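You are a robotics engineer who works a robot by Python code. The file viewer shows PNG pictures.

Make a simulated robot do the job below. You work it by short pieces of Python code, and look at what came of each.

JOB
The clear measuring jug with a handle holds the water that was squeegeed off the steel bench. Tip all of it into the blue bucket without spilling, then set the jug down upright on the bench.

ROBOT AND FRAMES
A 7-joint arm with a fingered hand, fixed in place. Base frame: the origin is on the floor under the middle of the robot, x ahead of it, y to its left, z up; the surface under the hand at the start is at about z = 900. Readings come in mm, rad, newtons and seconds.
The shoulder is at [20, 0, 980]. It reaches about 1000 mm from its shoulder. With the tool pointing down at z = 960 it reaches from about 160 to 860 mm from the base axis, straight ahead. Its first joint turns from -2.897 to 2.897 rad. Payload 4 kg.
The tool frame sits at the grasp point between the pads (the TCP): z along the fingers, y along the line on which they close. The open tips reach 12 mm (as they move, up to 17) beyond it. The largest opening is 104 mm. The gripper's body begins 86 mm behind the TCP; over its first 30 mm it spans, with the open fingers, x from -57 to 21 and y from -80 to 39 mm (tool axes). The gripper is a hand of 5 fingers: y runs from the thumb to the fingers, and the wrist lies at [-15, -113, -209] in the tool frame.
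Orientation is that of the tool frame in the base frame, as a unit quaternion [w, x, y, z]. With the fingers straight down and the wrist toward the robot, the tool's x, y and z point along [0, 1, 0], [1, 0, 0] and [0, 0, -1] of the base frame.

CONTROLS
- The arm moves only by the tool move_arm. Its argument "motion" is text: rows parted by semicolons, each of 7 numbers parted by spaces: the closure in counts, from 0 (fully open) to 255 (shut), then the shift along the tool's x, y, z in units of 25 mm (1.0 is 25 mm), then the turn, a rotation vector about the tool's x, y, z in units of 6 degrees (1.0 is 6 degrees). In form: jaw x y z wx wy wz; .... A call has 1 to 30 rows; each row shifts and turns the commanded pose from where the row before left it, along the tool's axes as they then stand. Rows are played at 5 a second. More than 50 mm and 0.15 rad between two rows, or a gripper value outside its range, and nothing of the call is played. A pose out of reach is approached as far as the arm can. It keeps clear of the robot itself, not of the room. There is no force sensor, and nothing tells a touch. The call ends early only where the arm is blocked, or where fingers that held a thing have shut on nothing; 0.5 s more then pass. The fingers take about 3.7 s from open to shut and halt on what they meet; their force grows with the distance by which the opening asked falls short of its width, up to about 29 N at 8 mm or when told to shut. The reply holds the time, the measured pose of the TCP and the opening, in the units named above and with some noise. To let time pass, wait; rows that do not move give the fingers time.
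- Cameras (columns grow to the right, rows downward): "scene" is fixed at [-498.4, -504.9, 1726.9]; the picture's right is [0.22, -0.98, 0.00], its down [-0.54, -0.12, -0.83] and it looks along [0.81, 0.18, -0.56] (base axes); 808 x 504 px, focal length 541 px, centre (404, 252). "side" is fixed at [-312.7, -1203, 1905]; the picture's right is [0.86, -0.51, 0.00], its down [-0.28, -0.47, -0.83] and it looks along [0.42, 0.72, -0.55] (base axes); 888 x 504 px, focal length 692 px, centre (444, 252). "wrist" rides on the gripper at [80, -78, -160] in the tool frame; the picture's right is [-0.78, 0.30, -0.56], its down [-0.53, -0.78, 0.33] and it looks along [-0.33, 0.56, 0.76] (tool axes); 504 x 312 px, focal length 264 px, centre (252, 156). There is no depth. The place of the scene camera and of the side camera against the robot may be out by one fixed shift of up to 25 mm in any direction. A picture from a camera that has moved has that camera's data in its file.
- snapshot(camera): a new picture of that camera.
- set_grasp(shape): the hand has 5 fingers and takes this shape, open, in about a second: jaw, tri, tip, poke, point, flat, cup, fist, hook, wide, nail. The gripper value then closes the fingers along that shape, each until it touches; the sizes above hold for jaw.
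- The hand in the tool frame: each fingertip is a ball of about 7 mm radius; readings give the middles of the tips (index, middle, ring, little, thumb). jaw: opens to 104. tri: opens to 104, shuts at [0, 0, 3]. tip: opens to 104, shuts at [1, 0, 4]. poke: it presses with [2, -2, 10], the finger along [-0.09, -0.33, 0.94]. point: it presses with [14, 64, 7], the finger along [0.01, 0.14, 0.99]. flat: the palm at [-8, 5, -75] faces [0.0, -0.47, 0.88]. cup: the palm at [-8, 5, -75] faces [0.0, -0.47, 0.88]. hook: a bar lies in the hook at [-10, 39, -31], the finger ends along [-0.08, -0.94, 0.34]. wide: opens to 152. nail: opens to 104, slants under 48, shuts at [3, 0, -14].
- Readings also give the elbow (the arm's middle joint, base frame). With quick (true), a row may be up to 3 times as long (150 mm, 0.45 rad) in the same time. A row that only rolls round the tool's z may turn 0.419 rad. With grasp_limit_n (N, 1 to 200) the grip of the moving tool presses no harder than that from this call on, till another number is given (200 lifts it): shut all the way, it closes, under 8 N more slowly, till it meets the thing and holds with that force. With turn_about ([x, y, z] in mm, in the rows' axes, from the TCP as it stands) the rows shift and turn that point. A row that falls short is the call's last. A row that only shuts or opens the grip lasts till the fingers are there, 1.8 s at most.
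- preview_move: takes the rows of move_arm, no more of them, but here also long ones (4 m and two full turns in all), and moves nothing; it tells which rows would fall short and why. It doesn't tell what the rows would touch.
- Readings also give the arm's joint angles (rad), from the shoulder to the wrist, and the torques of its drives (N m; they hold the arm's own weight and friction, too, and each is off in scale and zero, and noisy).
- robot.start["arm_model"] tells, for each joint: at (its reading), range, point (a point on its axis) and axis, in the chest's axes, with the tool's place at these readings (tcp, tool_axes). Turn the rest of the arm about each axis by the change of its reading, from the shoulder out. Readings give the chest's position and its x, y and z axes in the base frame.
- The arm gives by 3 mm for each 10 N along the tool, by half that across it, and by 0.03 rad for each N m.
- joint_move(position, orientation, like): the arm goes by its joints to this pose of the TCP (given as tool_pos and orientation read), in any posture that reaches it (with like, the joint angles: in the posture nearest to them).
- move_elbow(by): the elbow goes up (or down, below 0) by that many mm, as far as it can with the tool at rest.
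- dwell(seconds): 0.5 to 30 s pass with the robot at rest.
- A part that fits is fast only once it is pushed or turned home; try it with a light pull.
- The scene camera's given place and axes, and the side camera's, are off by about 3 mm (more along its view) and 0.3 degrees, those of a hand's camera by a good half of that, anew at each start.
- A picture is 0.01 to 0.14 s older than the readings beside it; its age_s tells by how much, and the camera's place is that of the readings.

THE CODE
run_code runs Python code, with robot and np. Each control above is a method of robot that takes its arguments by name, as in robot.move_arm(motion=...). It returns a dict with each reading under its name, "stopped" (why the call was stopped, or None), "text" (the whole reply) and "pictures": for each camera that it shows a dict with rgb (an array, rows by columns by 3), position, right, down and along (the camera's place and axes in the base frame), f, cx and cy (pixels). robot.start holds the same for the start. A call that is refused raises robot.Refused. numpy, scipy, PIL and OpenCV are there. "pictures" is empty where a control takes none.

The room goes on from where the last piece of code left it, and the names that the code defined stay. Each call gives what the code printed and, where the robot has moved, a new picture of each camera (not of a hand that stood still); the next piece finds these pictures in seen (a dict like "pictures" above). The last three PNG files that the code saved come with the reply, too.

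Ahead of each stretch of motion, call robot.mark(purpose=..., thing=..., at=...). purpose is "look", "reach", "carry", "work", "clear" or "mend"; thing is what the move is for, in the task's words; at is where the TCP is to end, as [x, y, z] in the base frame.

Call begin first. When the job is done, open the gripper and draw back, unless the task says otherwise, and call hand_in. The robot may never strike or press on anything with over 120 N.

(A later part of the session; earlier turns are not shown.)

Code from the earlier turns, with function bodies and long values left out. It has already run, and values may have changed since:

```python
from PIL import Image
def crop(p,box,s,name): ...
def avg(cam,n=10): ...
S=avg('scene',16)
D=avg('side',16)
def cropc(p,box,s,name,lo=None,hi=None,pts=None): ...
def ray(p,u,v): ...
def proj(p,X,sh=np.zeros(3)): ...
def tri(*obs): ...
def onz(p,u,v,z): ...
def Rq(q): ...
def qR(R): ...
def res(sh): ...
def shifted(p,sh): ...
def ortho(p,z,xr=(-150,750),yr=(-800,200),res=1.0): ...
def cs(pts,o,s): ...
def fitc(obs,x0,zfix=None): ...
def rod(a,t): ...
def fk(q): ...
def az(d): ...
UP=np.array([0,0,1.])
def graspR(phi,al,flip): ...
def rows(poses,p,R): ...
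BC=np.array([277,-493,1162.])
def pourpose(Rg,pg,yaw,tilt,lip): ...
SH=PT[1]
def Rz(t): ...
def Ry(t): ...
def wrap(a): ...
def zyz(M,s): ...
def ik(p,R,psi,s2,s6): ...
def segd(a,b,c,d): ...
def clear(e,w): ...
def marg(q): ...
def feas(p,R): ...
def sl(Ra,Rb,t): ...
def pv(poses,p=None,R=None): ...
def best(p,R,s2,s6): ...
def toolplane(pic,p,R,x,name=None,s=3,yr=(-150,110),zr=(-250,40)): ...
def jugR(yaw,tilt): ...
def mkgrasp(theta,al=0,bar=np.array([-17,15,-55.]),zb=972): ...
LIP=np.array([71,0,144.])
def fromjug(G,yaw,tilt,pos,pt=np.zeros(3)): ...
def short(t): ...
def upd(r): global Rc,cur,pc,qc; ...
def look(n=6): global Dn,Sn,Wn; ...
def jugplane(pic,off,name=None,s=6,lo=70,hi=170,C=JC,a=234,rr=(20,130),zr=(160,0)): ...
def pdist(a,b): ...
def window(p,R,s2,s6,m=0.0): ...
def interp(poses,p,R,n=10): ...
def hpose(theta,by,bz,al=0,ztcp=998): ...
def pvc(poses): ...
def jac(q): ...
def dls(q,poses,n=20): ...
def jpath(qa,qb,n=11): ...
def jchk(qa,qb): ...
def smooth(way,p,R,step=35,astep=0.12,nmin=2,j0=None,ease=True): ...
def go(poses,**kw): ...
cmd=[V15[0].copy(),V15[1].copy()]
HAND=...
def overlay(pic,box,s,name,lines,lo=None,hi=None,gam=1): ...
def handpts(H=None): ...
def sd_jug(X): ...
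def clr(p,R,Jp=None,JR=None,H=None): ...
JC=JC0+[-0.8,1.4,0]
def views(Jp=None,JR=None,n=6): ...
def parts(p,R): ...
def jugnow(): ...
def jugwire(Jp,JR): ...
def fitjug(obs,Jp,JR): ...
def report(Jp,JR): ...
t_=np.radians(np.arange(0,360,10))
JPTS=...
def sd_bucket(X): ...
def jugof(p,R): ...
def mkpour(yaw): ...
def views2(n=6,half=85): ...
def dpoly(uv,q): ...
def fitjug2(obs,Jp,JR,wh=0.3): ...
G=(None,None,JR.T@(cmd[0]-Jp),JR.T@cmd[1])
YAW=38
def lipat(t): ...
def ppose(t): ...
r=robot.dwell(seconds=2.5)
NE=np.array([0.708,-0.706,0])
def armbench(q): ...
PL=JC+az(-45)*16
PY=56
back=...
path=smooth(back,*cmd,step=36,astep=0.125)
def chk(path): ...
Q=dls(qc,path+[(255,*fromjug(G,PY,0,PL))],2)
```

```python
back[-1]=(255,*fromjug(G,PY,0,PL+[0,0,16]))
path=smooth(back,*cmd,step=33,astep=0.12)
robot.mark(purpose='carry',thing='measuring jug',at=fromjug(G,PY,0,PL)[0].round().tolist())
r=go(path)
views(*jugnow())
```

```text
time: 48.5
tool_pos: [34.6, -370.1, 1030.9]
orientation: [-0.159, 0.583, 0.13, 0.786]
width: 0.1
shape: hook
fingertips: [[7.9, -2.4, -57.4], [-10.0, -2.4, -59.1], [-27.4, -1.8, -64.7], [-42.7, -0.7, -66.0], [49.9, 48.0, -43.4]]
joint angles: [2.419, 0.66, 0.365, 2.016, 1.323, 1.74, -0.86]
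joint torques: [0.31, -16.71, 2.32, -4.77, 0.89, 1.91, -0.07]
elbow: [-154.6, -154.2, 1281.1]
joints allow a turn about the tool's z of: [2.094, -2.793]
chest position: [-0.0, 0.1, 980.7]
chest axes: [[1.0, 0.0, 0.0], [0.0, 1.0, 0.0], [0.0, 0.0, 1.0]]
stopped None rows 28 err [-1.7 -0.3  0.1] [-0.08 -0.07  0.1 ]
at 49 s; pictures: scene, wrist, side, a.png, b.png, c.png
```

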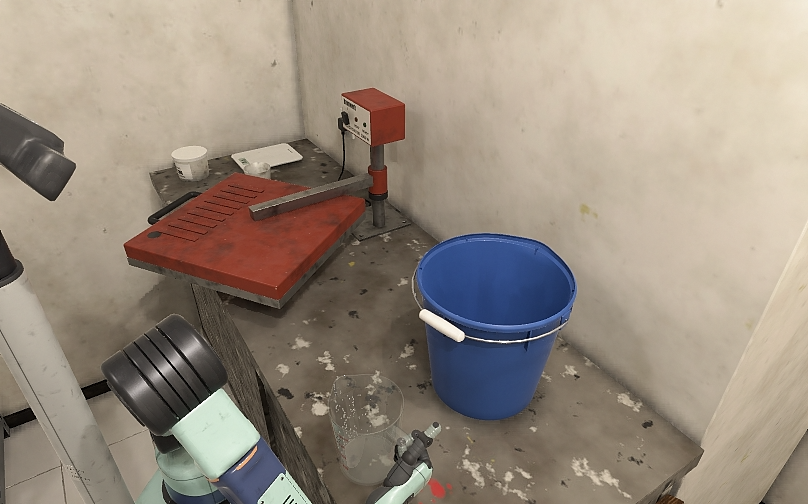

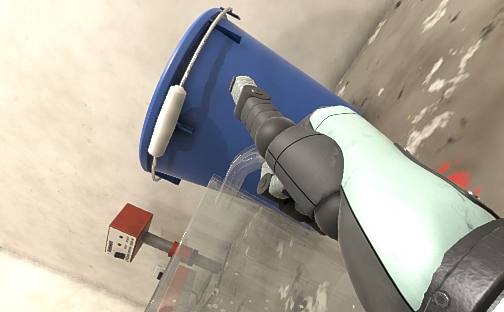

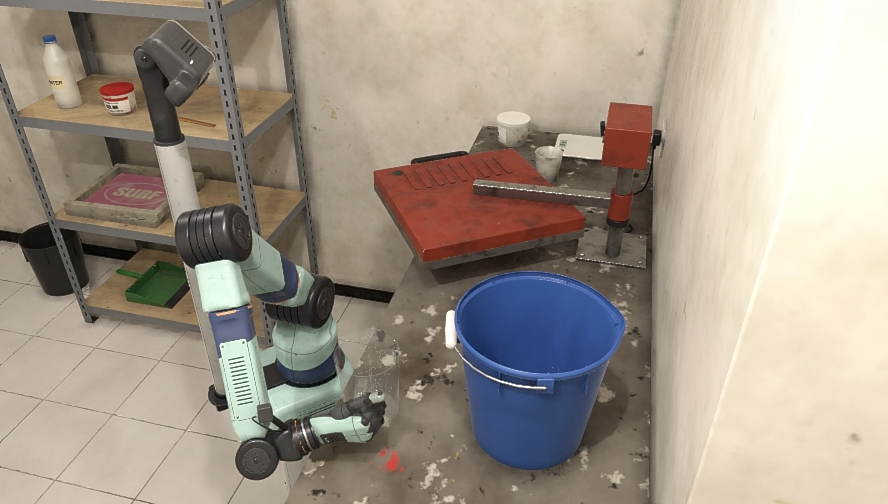

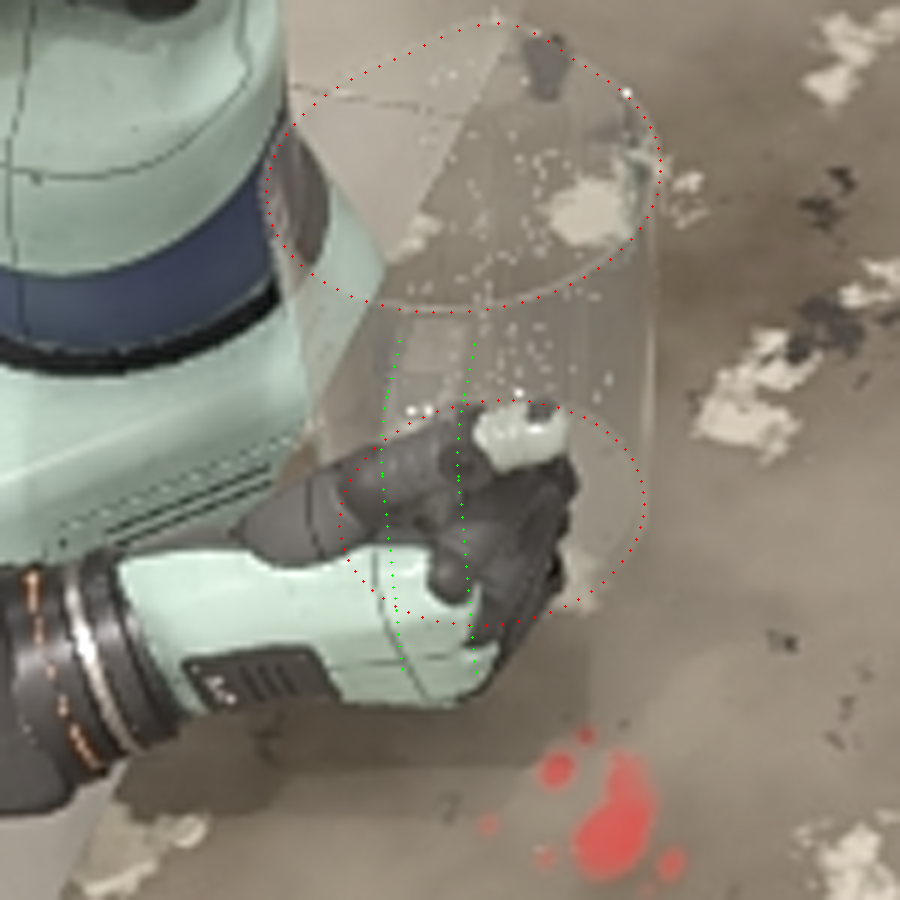

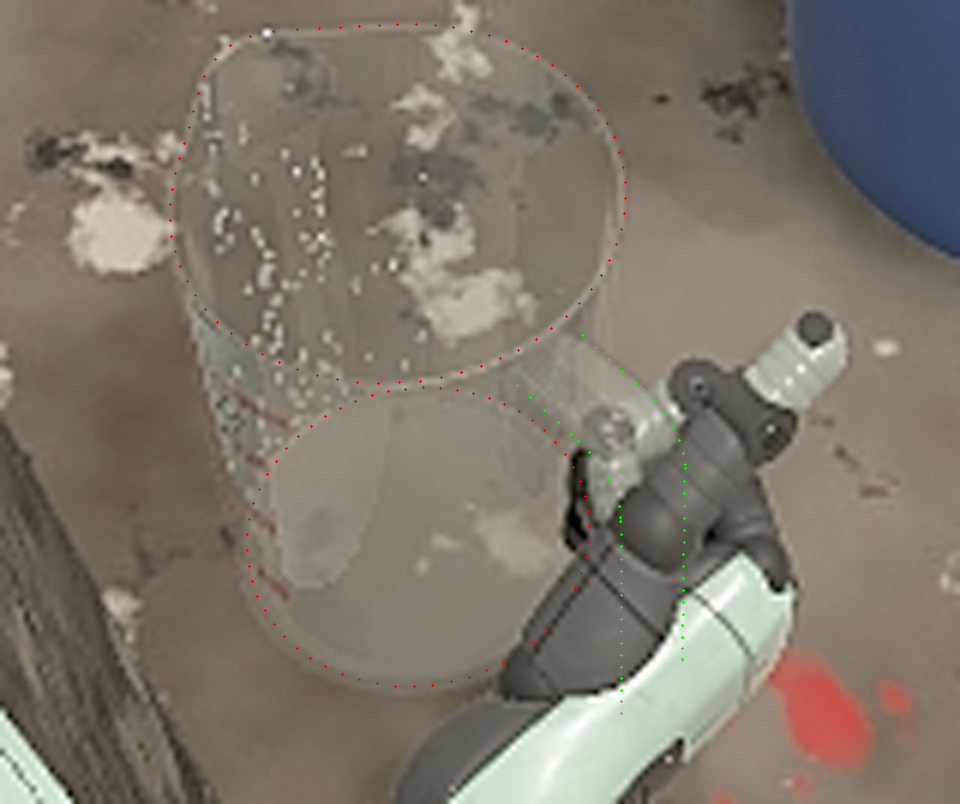

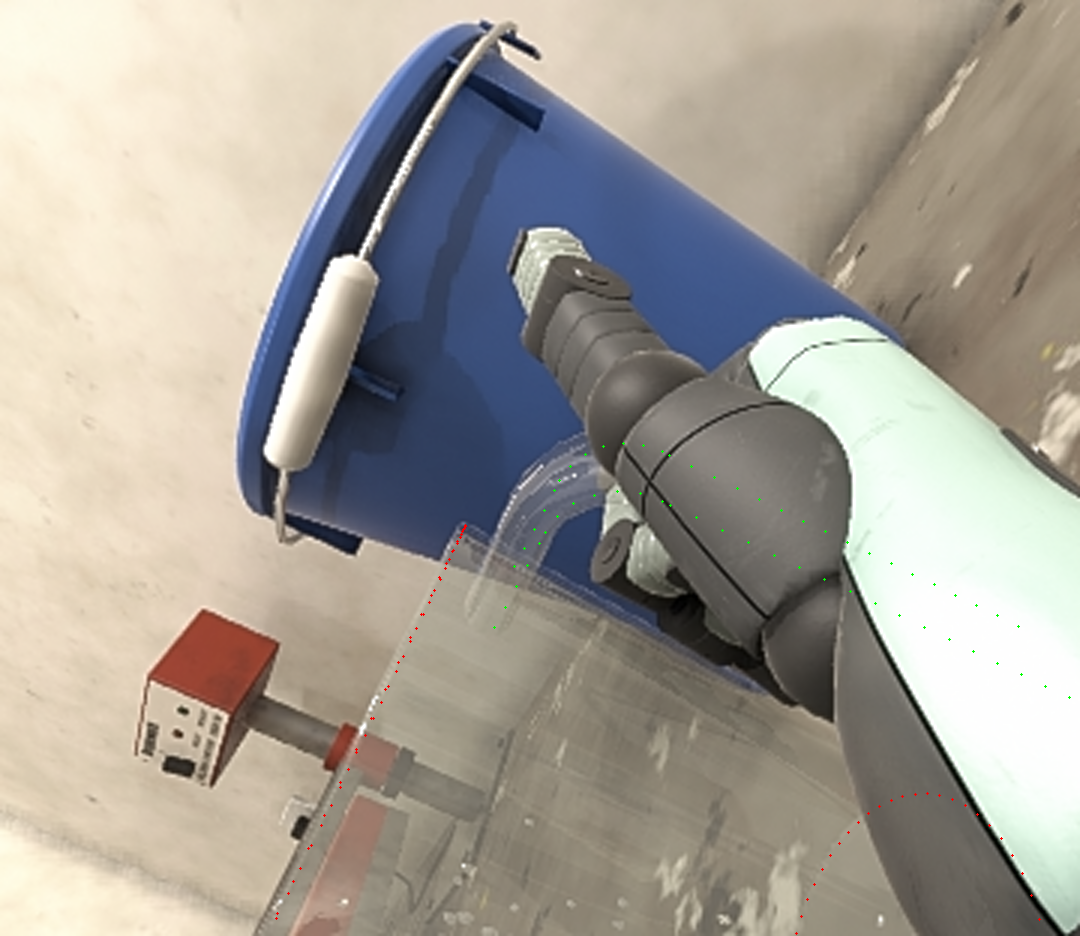

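```python
r=go([(255,cmd[0]-UP*h,cmd[1]) for h in (4,9,13,15.5,17)])
Jp,JR=jugnow();print(Jp.round(1));Jp[2]=900;JR=jugR(PY,0);HB=Jp-az(PY)*95.5
def hp2(theta,by,bz,al,ztcp=996): return hpose(theta-(PY-54),by,bz,al,ztcp)
robot.mark(purpose='clear',thing='measuring jug',at=(hp2(105,-25,40,-4,1040)[0]).round().tolist())
r=go([(210,cmd[0],cmd[1])])
views(Jp,JR)
```

```text
time: 49.8
tool_pos: [37.3, -369.5, 1013.1]
orientation: [-0.159, 0.583, 0.13, 0.786]
width: 0.1
shape: hook
fingertips: [[7.9, -2.4, -57.4], [-10.0, -2.4, -59.1], [-27.4, -1.8, -64.7], [-42.7, -0.7, -66.0], [49.9, 48.0, -43.4]]
joint angles: [2.41, 0.7, 0.353, 2.016, 1.306, 1.731, -0.899]
joint torques: [0.4, -16.89, 2.27, -4.14, 0.72, 1.82, -0.05]
elbow: [-162.1, -164.9, 1270.7]
joints allow a turn about the tool's z of: [2.094, -2.793]
chest position: [-0.0, 0.1, 980.7]
chest axes: [[1.0, 0.0, 0.0], [0.0, 1.0, 0.0], [0.0, 0.0, 1.0]]
stopped None rows 5 err [ 1.   0.3 -0.7] [-0.08 -0.07  0.1 ]
[  37.1 -320.8  898.2]
time: 50.9
tool_pos: [36.8, -370.2, 1014.1]
orientation: [-0.159, 0.584, 0.13, 0.785]
width: 7.7
shape: hook
fingertips: [[7.7, 3.5, -45.5], [-10.2, 3.4, -44.0], [-27.1, 1.5, -48.1], [-43.4, -0.4, -56.8], [48.8, 47.9, -42.5]]
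joint angles: [2.41, 0.702, 0.351, 2.014, 1.306, 1.73, -0.899]
joint torques: [0.61, -16.71, 2.5, -3.64, 0.74, 1.85, -0.1]
elbow: [-160.4, -163.2, 1269.0]
joints allow a turn about the tool's z of: [2.094, -2.793]
chest position: [-0.0, 0.1, 980.7]
chest axes: [[1.0, 0.0, 0.0], [0.0, 1.0, 0.0], [0.0, 0.0, 1.0]]
stopped None rows 1 err [ 0.5 -0.4  0.3] [-0.11  0.08  0.1 ]
at 51 s; pictures: scene, wrist, side, a.png, b.png, c.png
```

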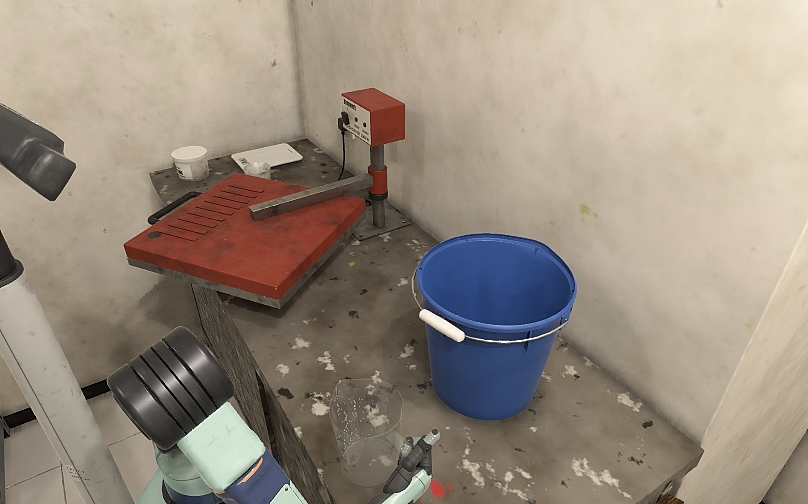

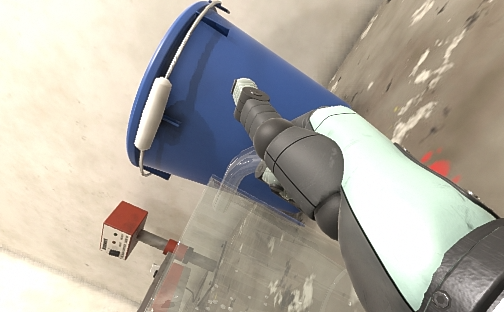

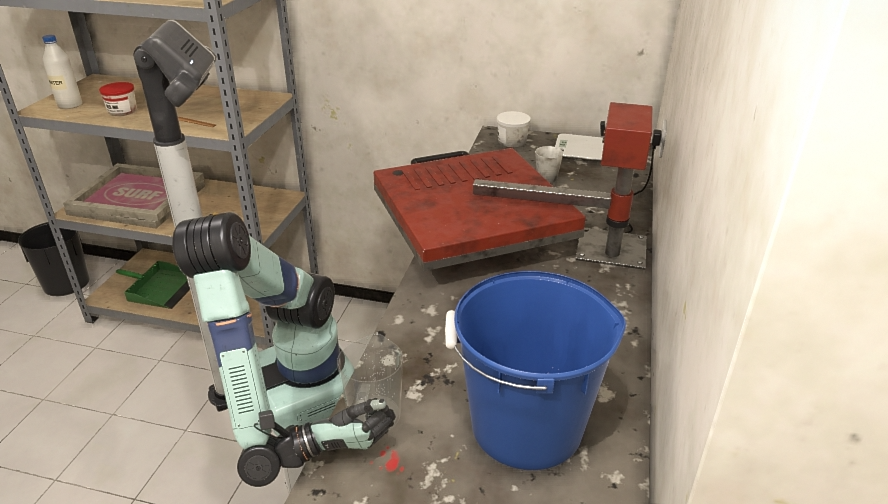

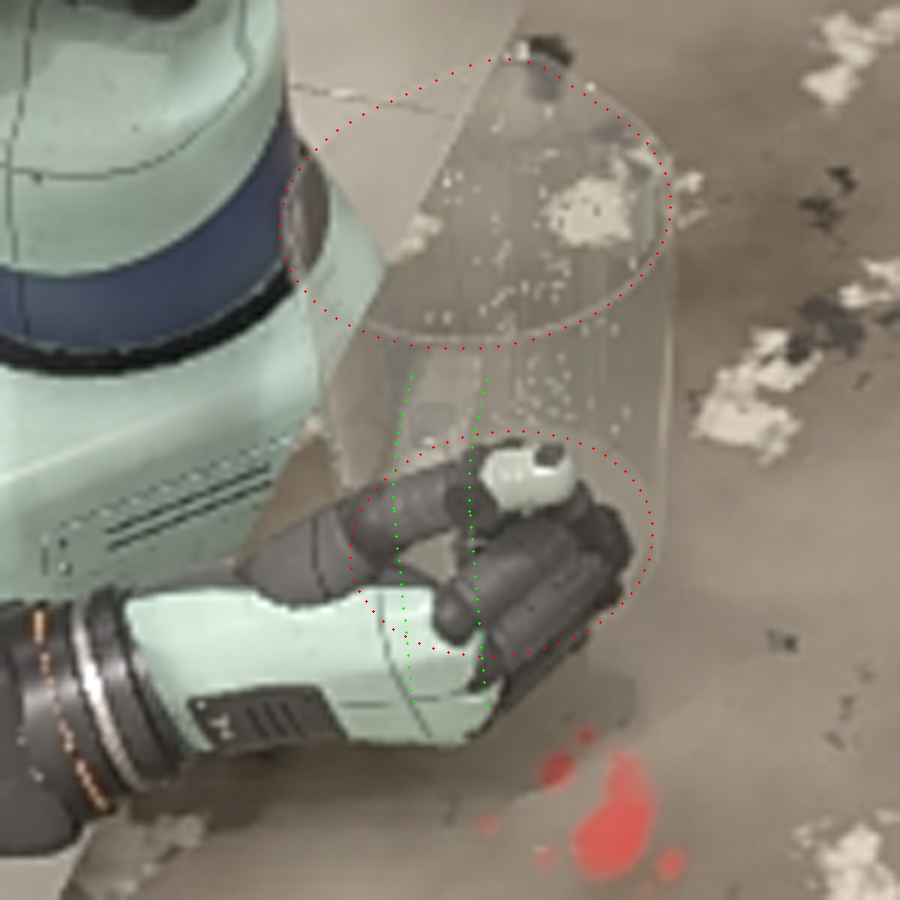

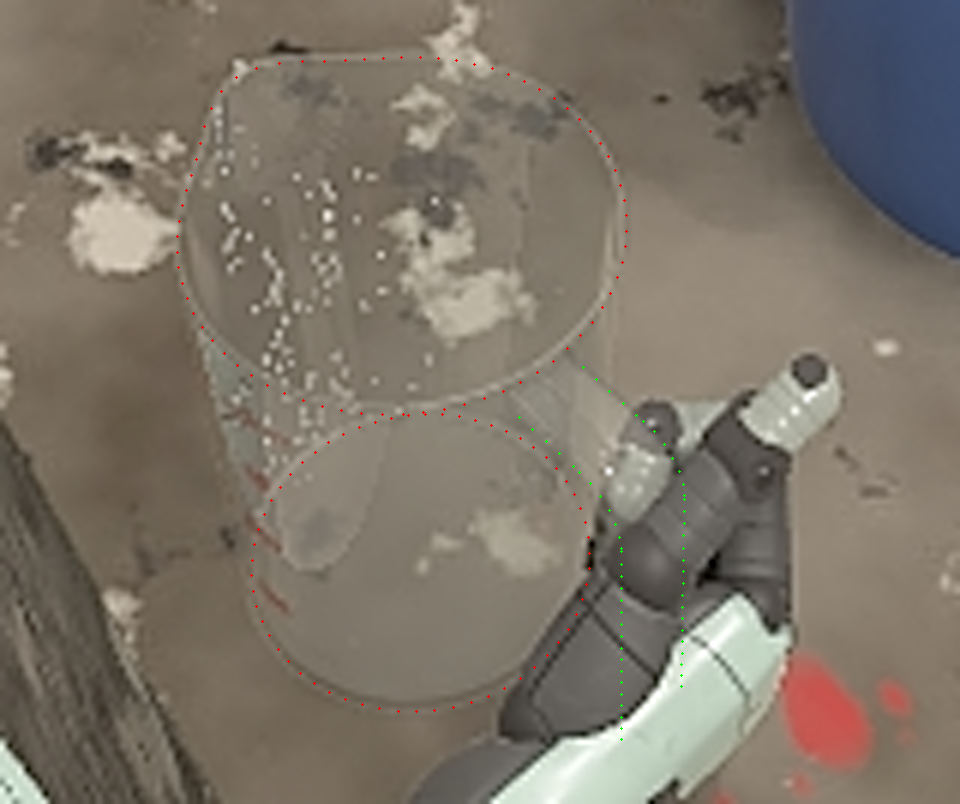

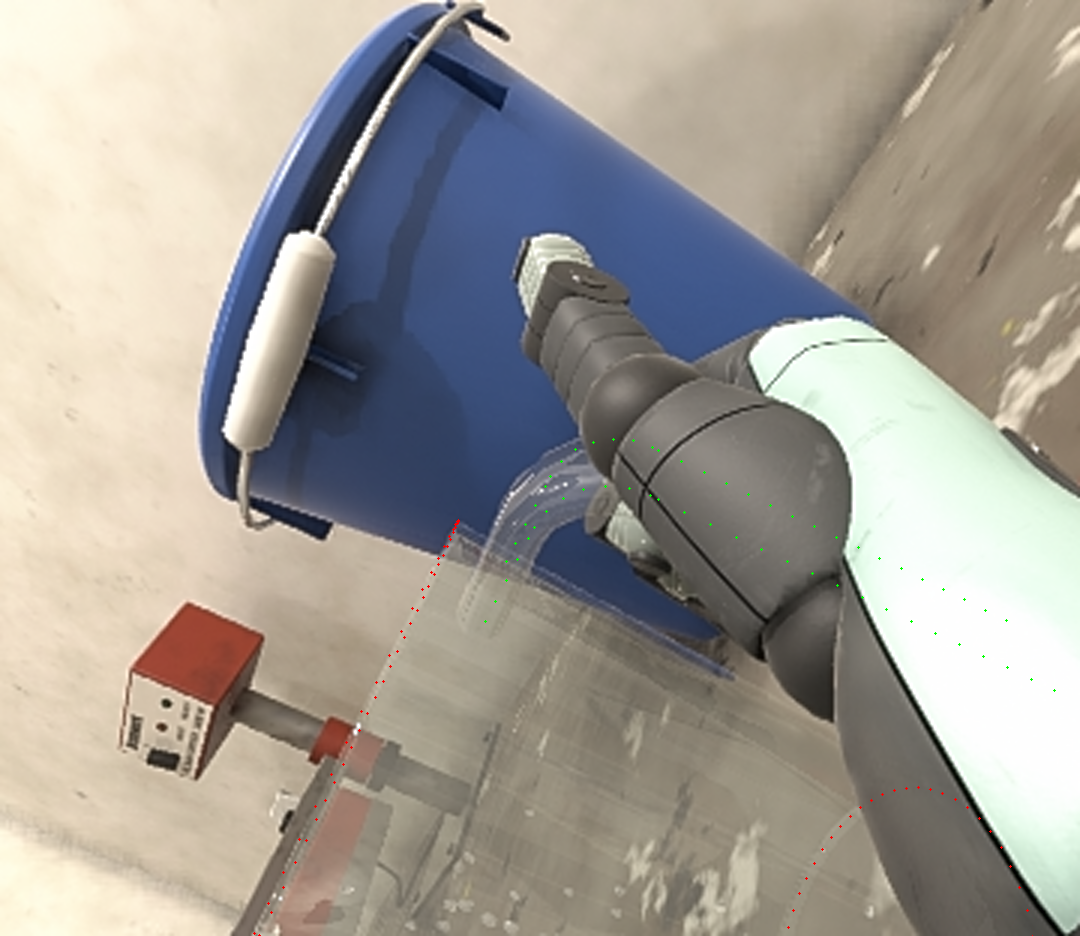

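```python
HAND['th'][-1]=[50,48.2,-40.8]
out=smooth([(0,cmd[0]+az(238)*45,cmd[1]),(0,cmd[0]+az(243)*125+UP*40,graspR(30,0,False))],*cmd,step=20,astep=0.08)
print([tuple(map(float,clr(p,R,Jp,JR)[::2])) for _,p,R in out])
Q=dls(qc,out,2);ab=[armbench(q) for q in Q];print(ab,Q[-1].round(2))
robot.mark(purpose='clear',thing='measuring jug',at=out[-1][1].round().tolist())
if min(ab)>10 and pv(out,*cmd).startswith('every'):
    r=go([(0,cmd[0],cmd[1])]*5)
    if cur['width']>35: r=go(out)
views(Jp,JR)
```

```text
[(22.8, 5.3), (37.1, 18.9), (55.7, 22.1), (74.3, 34.8), (92.2, 51.5), (108.8, 69.1), (122.9, 84.9), (132.7, 95.0), (137.0, 100.0)]
[16, 16, 16, 15, 15, 15, 17, 18, 23, 24, 28, 34, 43, 54, 63, 72, 77, 82] [ 2.3   0.76  0.32  1.47  1.18  1.75 -0.62]
time: 52.5
tool_pos: [36.8, -370.2, 1014.2]
orientation: [-0.159, 0.584, 0.13, 0.785]
width: 39.9
shape: hook
fingertips: [[7.1, 32.7, -17.0], [-10.4, 37.3, -9.1], [-28.1, 29.5, -16.2], [-46.7, 21.4, -30.0], [48.8, 47.9, -42.5]]
joint angles: [2.41, 0.702, 0.351, 2.014, 1.306, 1.73, -0.899]
joint torques: [0.62, -17.29, 2.48, -3.69, 0.71, 1.79, -0.16]
elbow: [-160.4, -163.2, 1269.0]
joints allow a turn about the tool's z of: [2.094, -2.793]
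chest position: [-0.0, 0.1, 980.7]
chest axes: [[1.0, 0.0, 0.0], [0.0, 1.0, 0.0], [0.0, 0.0, 1.0]]
stopped None rows 5 err [ 0.5 -0.4  0.4] [-0.11  0.08  0.1 ]
time: 54.8
tool_pos: [-20.7, -480.6, 1054.8]
orientation: [-0.184, 0.683, 0.184, 0.682]
width: 39.9
shape: hook
fingertips: [[7.1, 32.7, -17.0], [-10.4, 37.3, -9.1], [-28.1, 29.5, -16.2], [-46.7, 21.4, -30.0], [48.8, 47.9, -42.5]]
joint angles: [2.295, 0.756, 0.307, 1.466, 1.183, 1.758, -0.623]
joint torques: [0.32, -21.87, 2.39, -8.2, 1.24, 1.26, -0.12]
elbow: [-153.4, -194.5, 1258.3]
joints allow a turn about the tool's z of: [1.571, -1.92]
chest position: [-0.0, 0.1, 980.7]
chest axes: [[1.0, 0.0, 0.0], [0.0, 1.0, 0.0], [0.0, 0.0, 1.0]]
stopped None rows 9 err [-0.3  0.5  1. ] [-0.02  0.08  0.18]
at 55 s; pictures: scene, wrist, side, a.png, b.png, c.png
```

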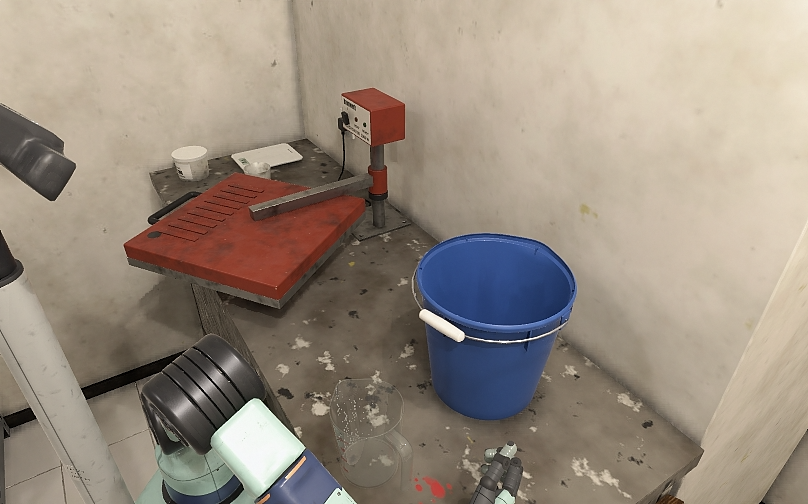

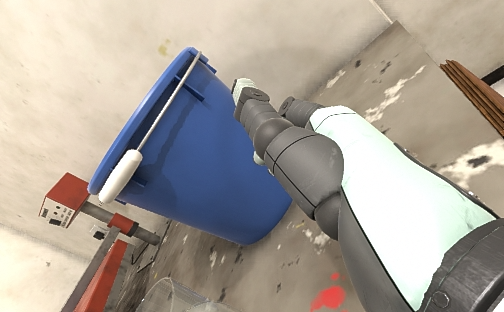

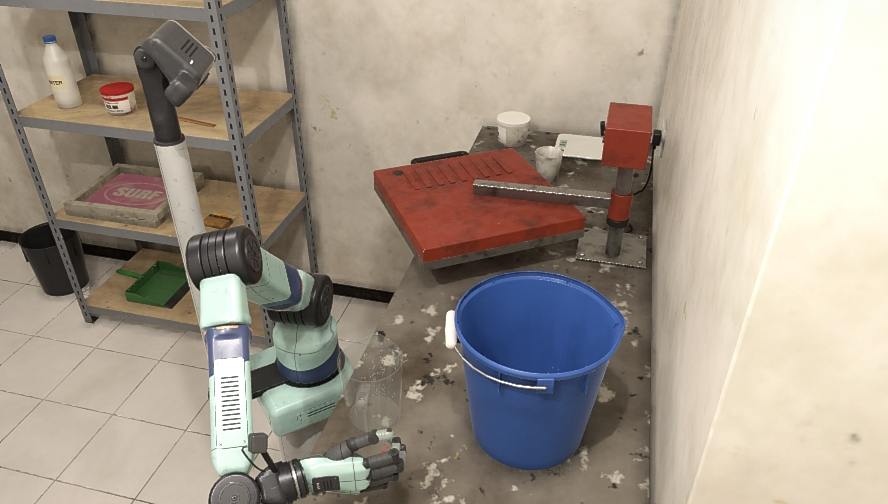

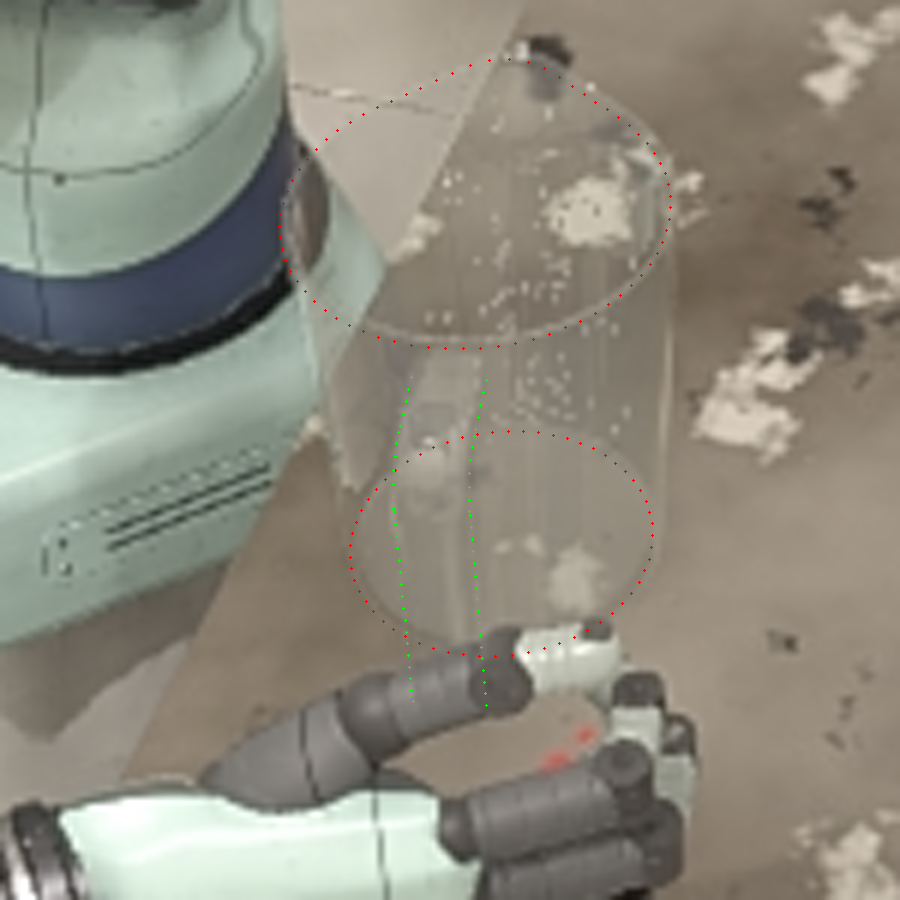

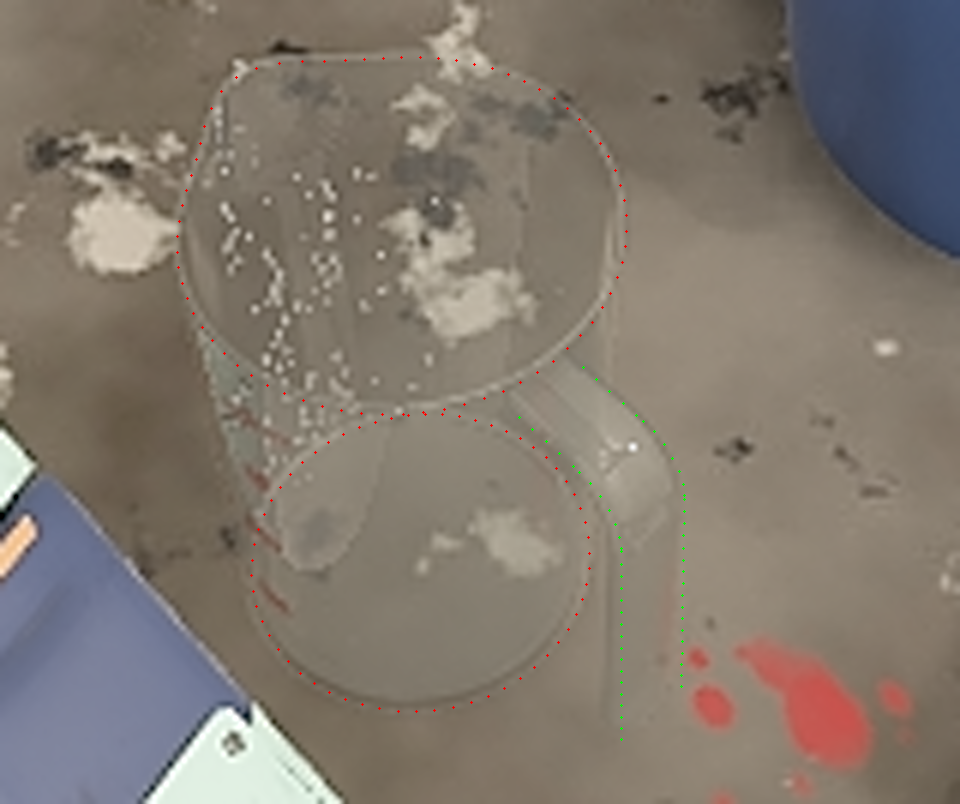

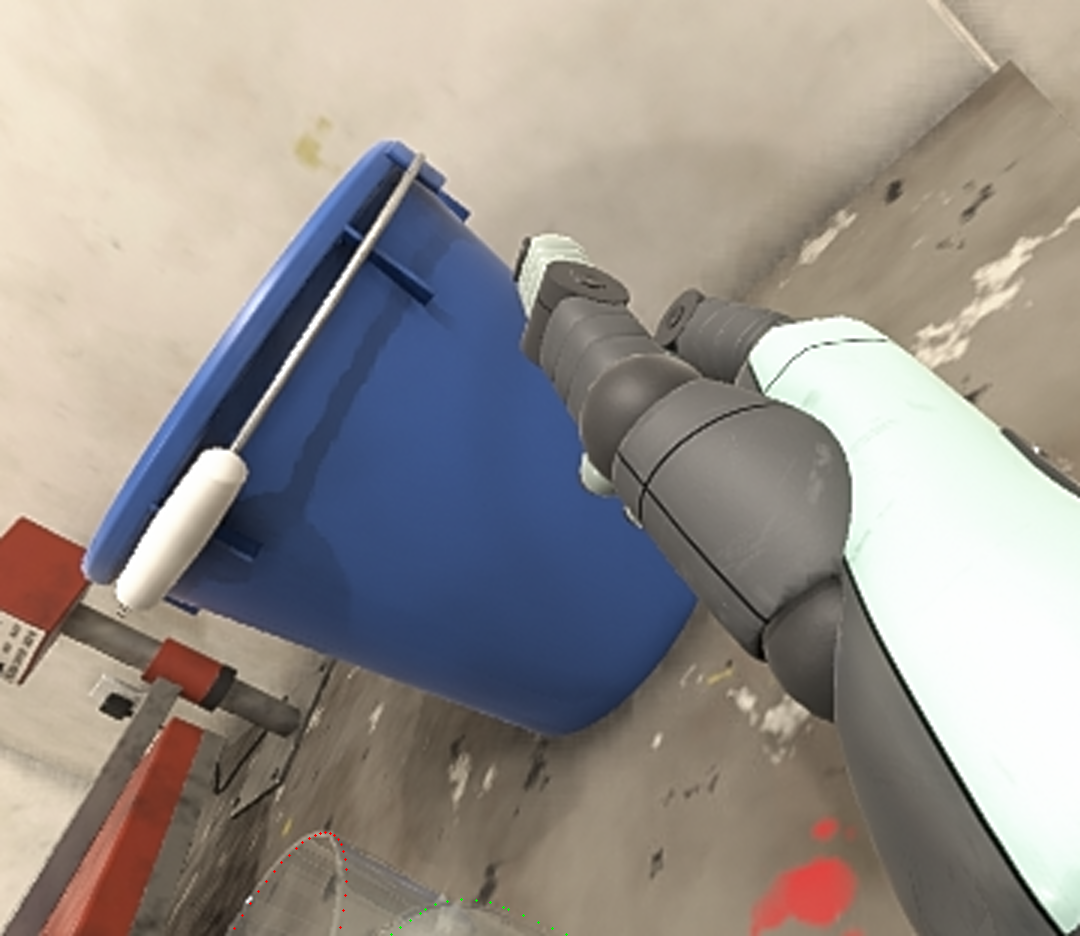

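```python
look(12)
for a,b,nm in ((S,Sn,'a.png'),(D,Dn,'b.png')):
    A=a['f32'];B=b['f32'];g=np.median((A+1)/(B+1),axis=(0,1));Image.fromarray(np.clip(128+(B*g-A)*6,0,255).astype(np.uint8)).save(nm)
```

```text
at 55 s; pictures: a.png, b.png
```

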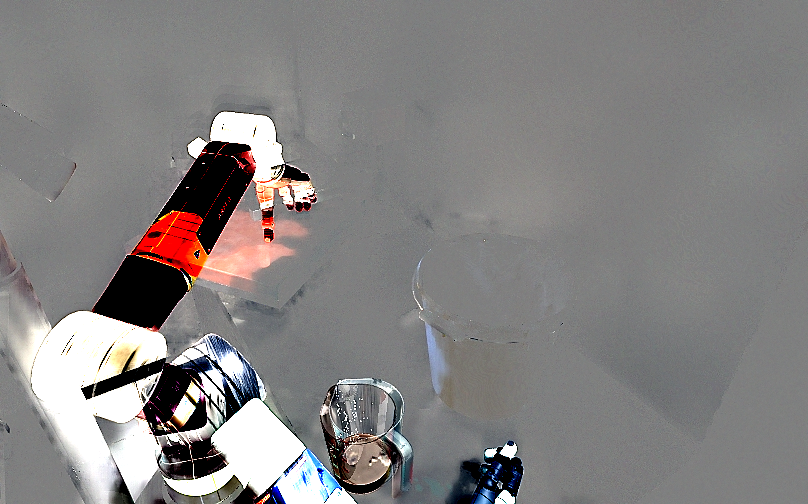

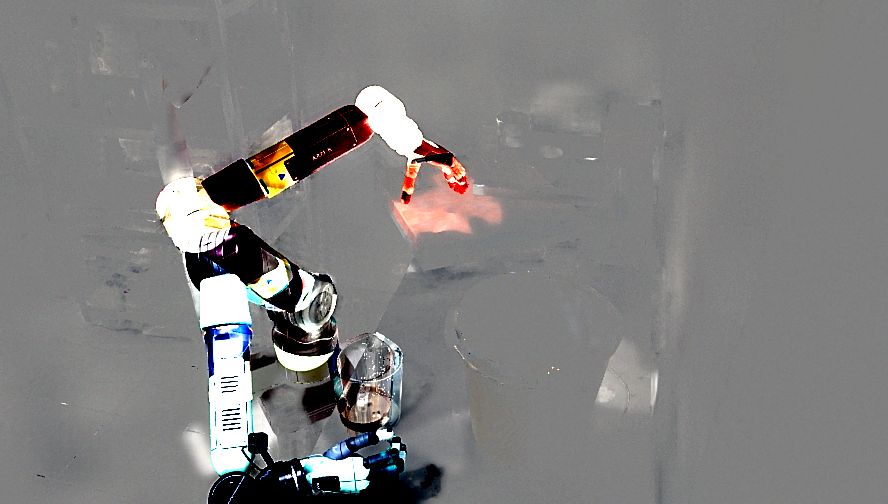

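Request:
hand_in()

```text
Handed in.
```

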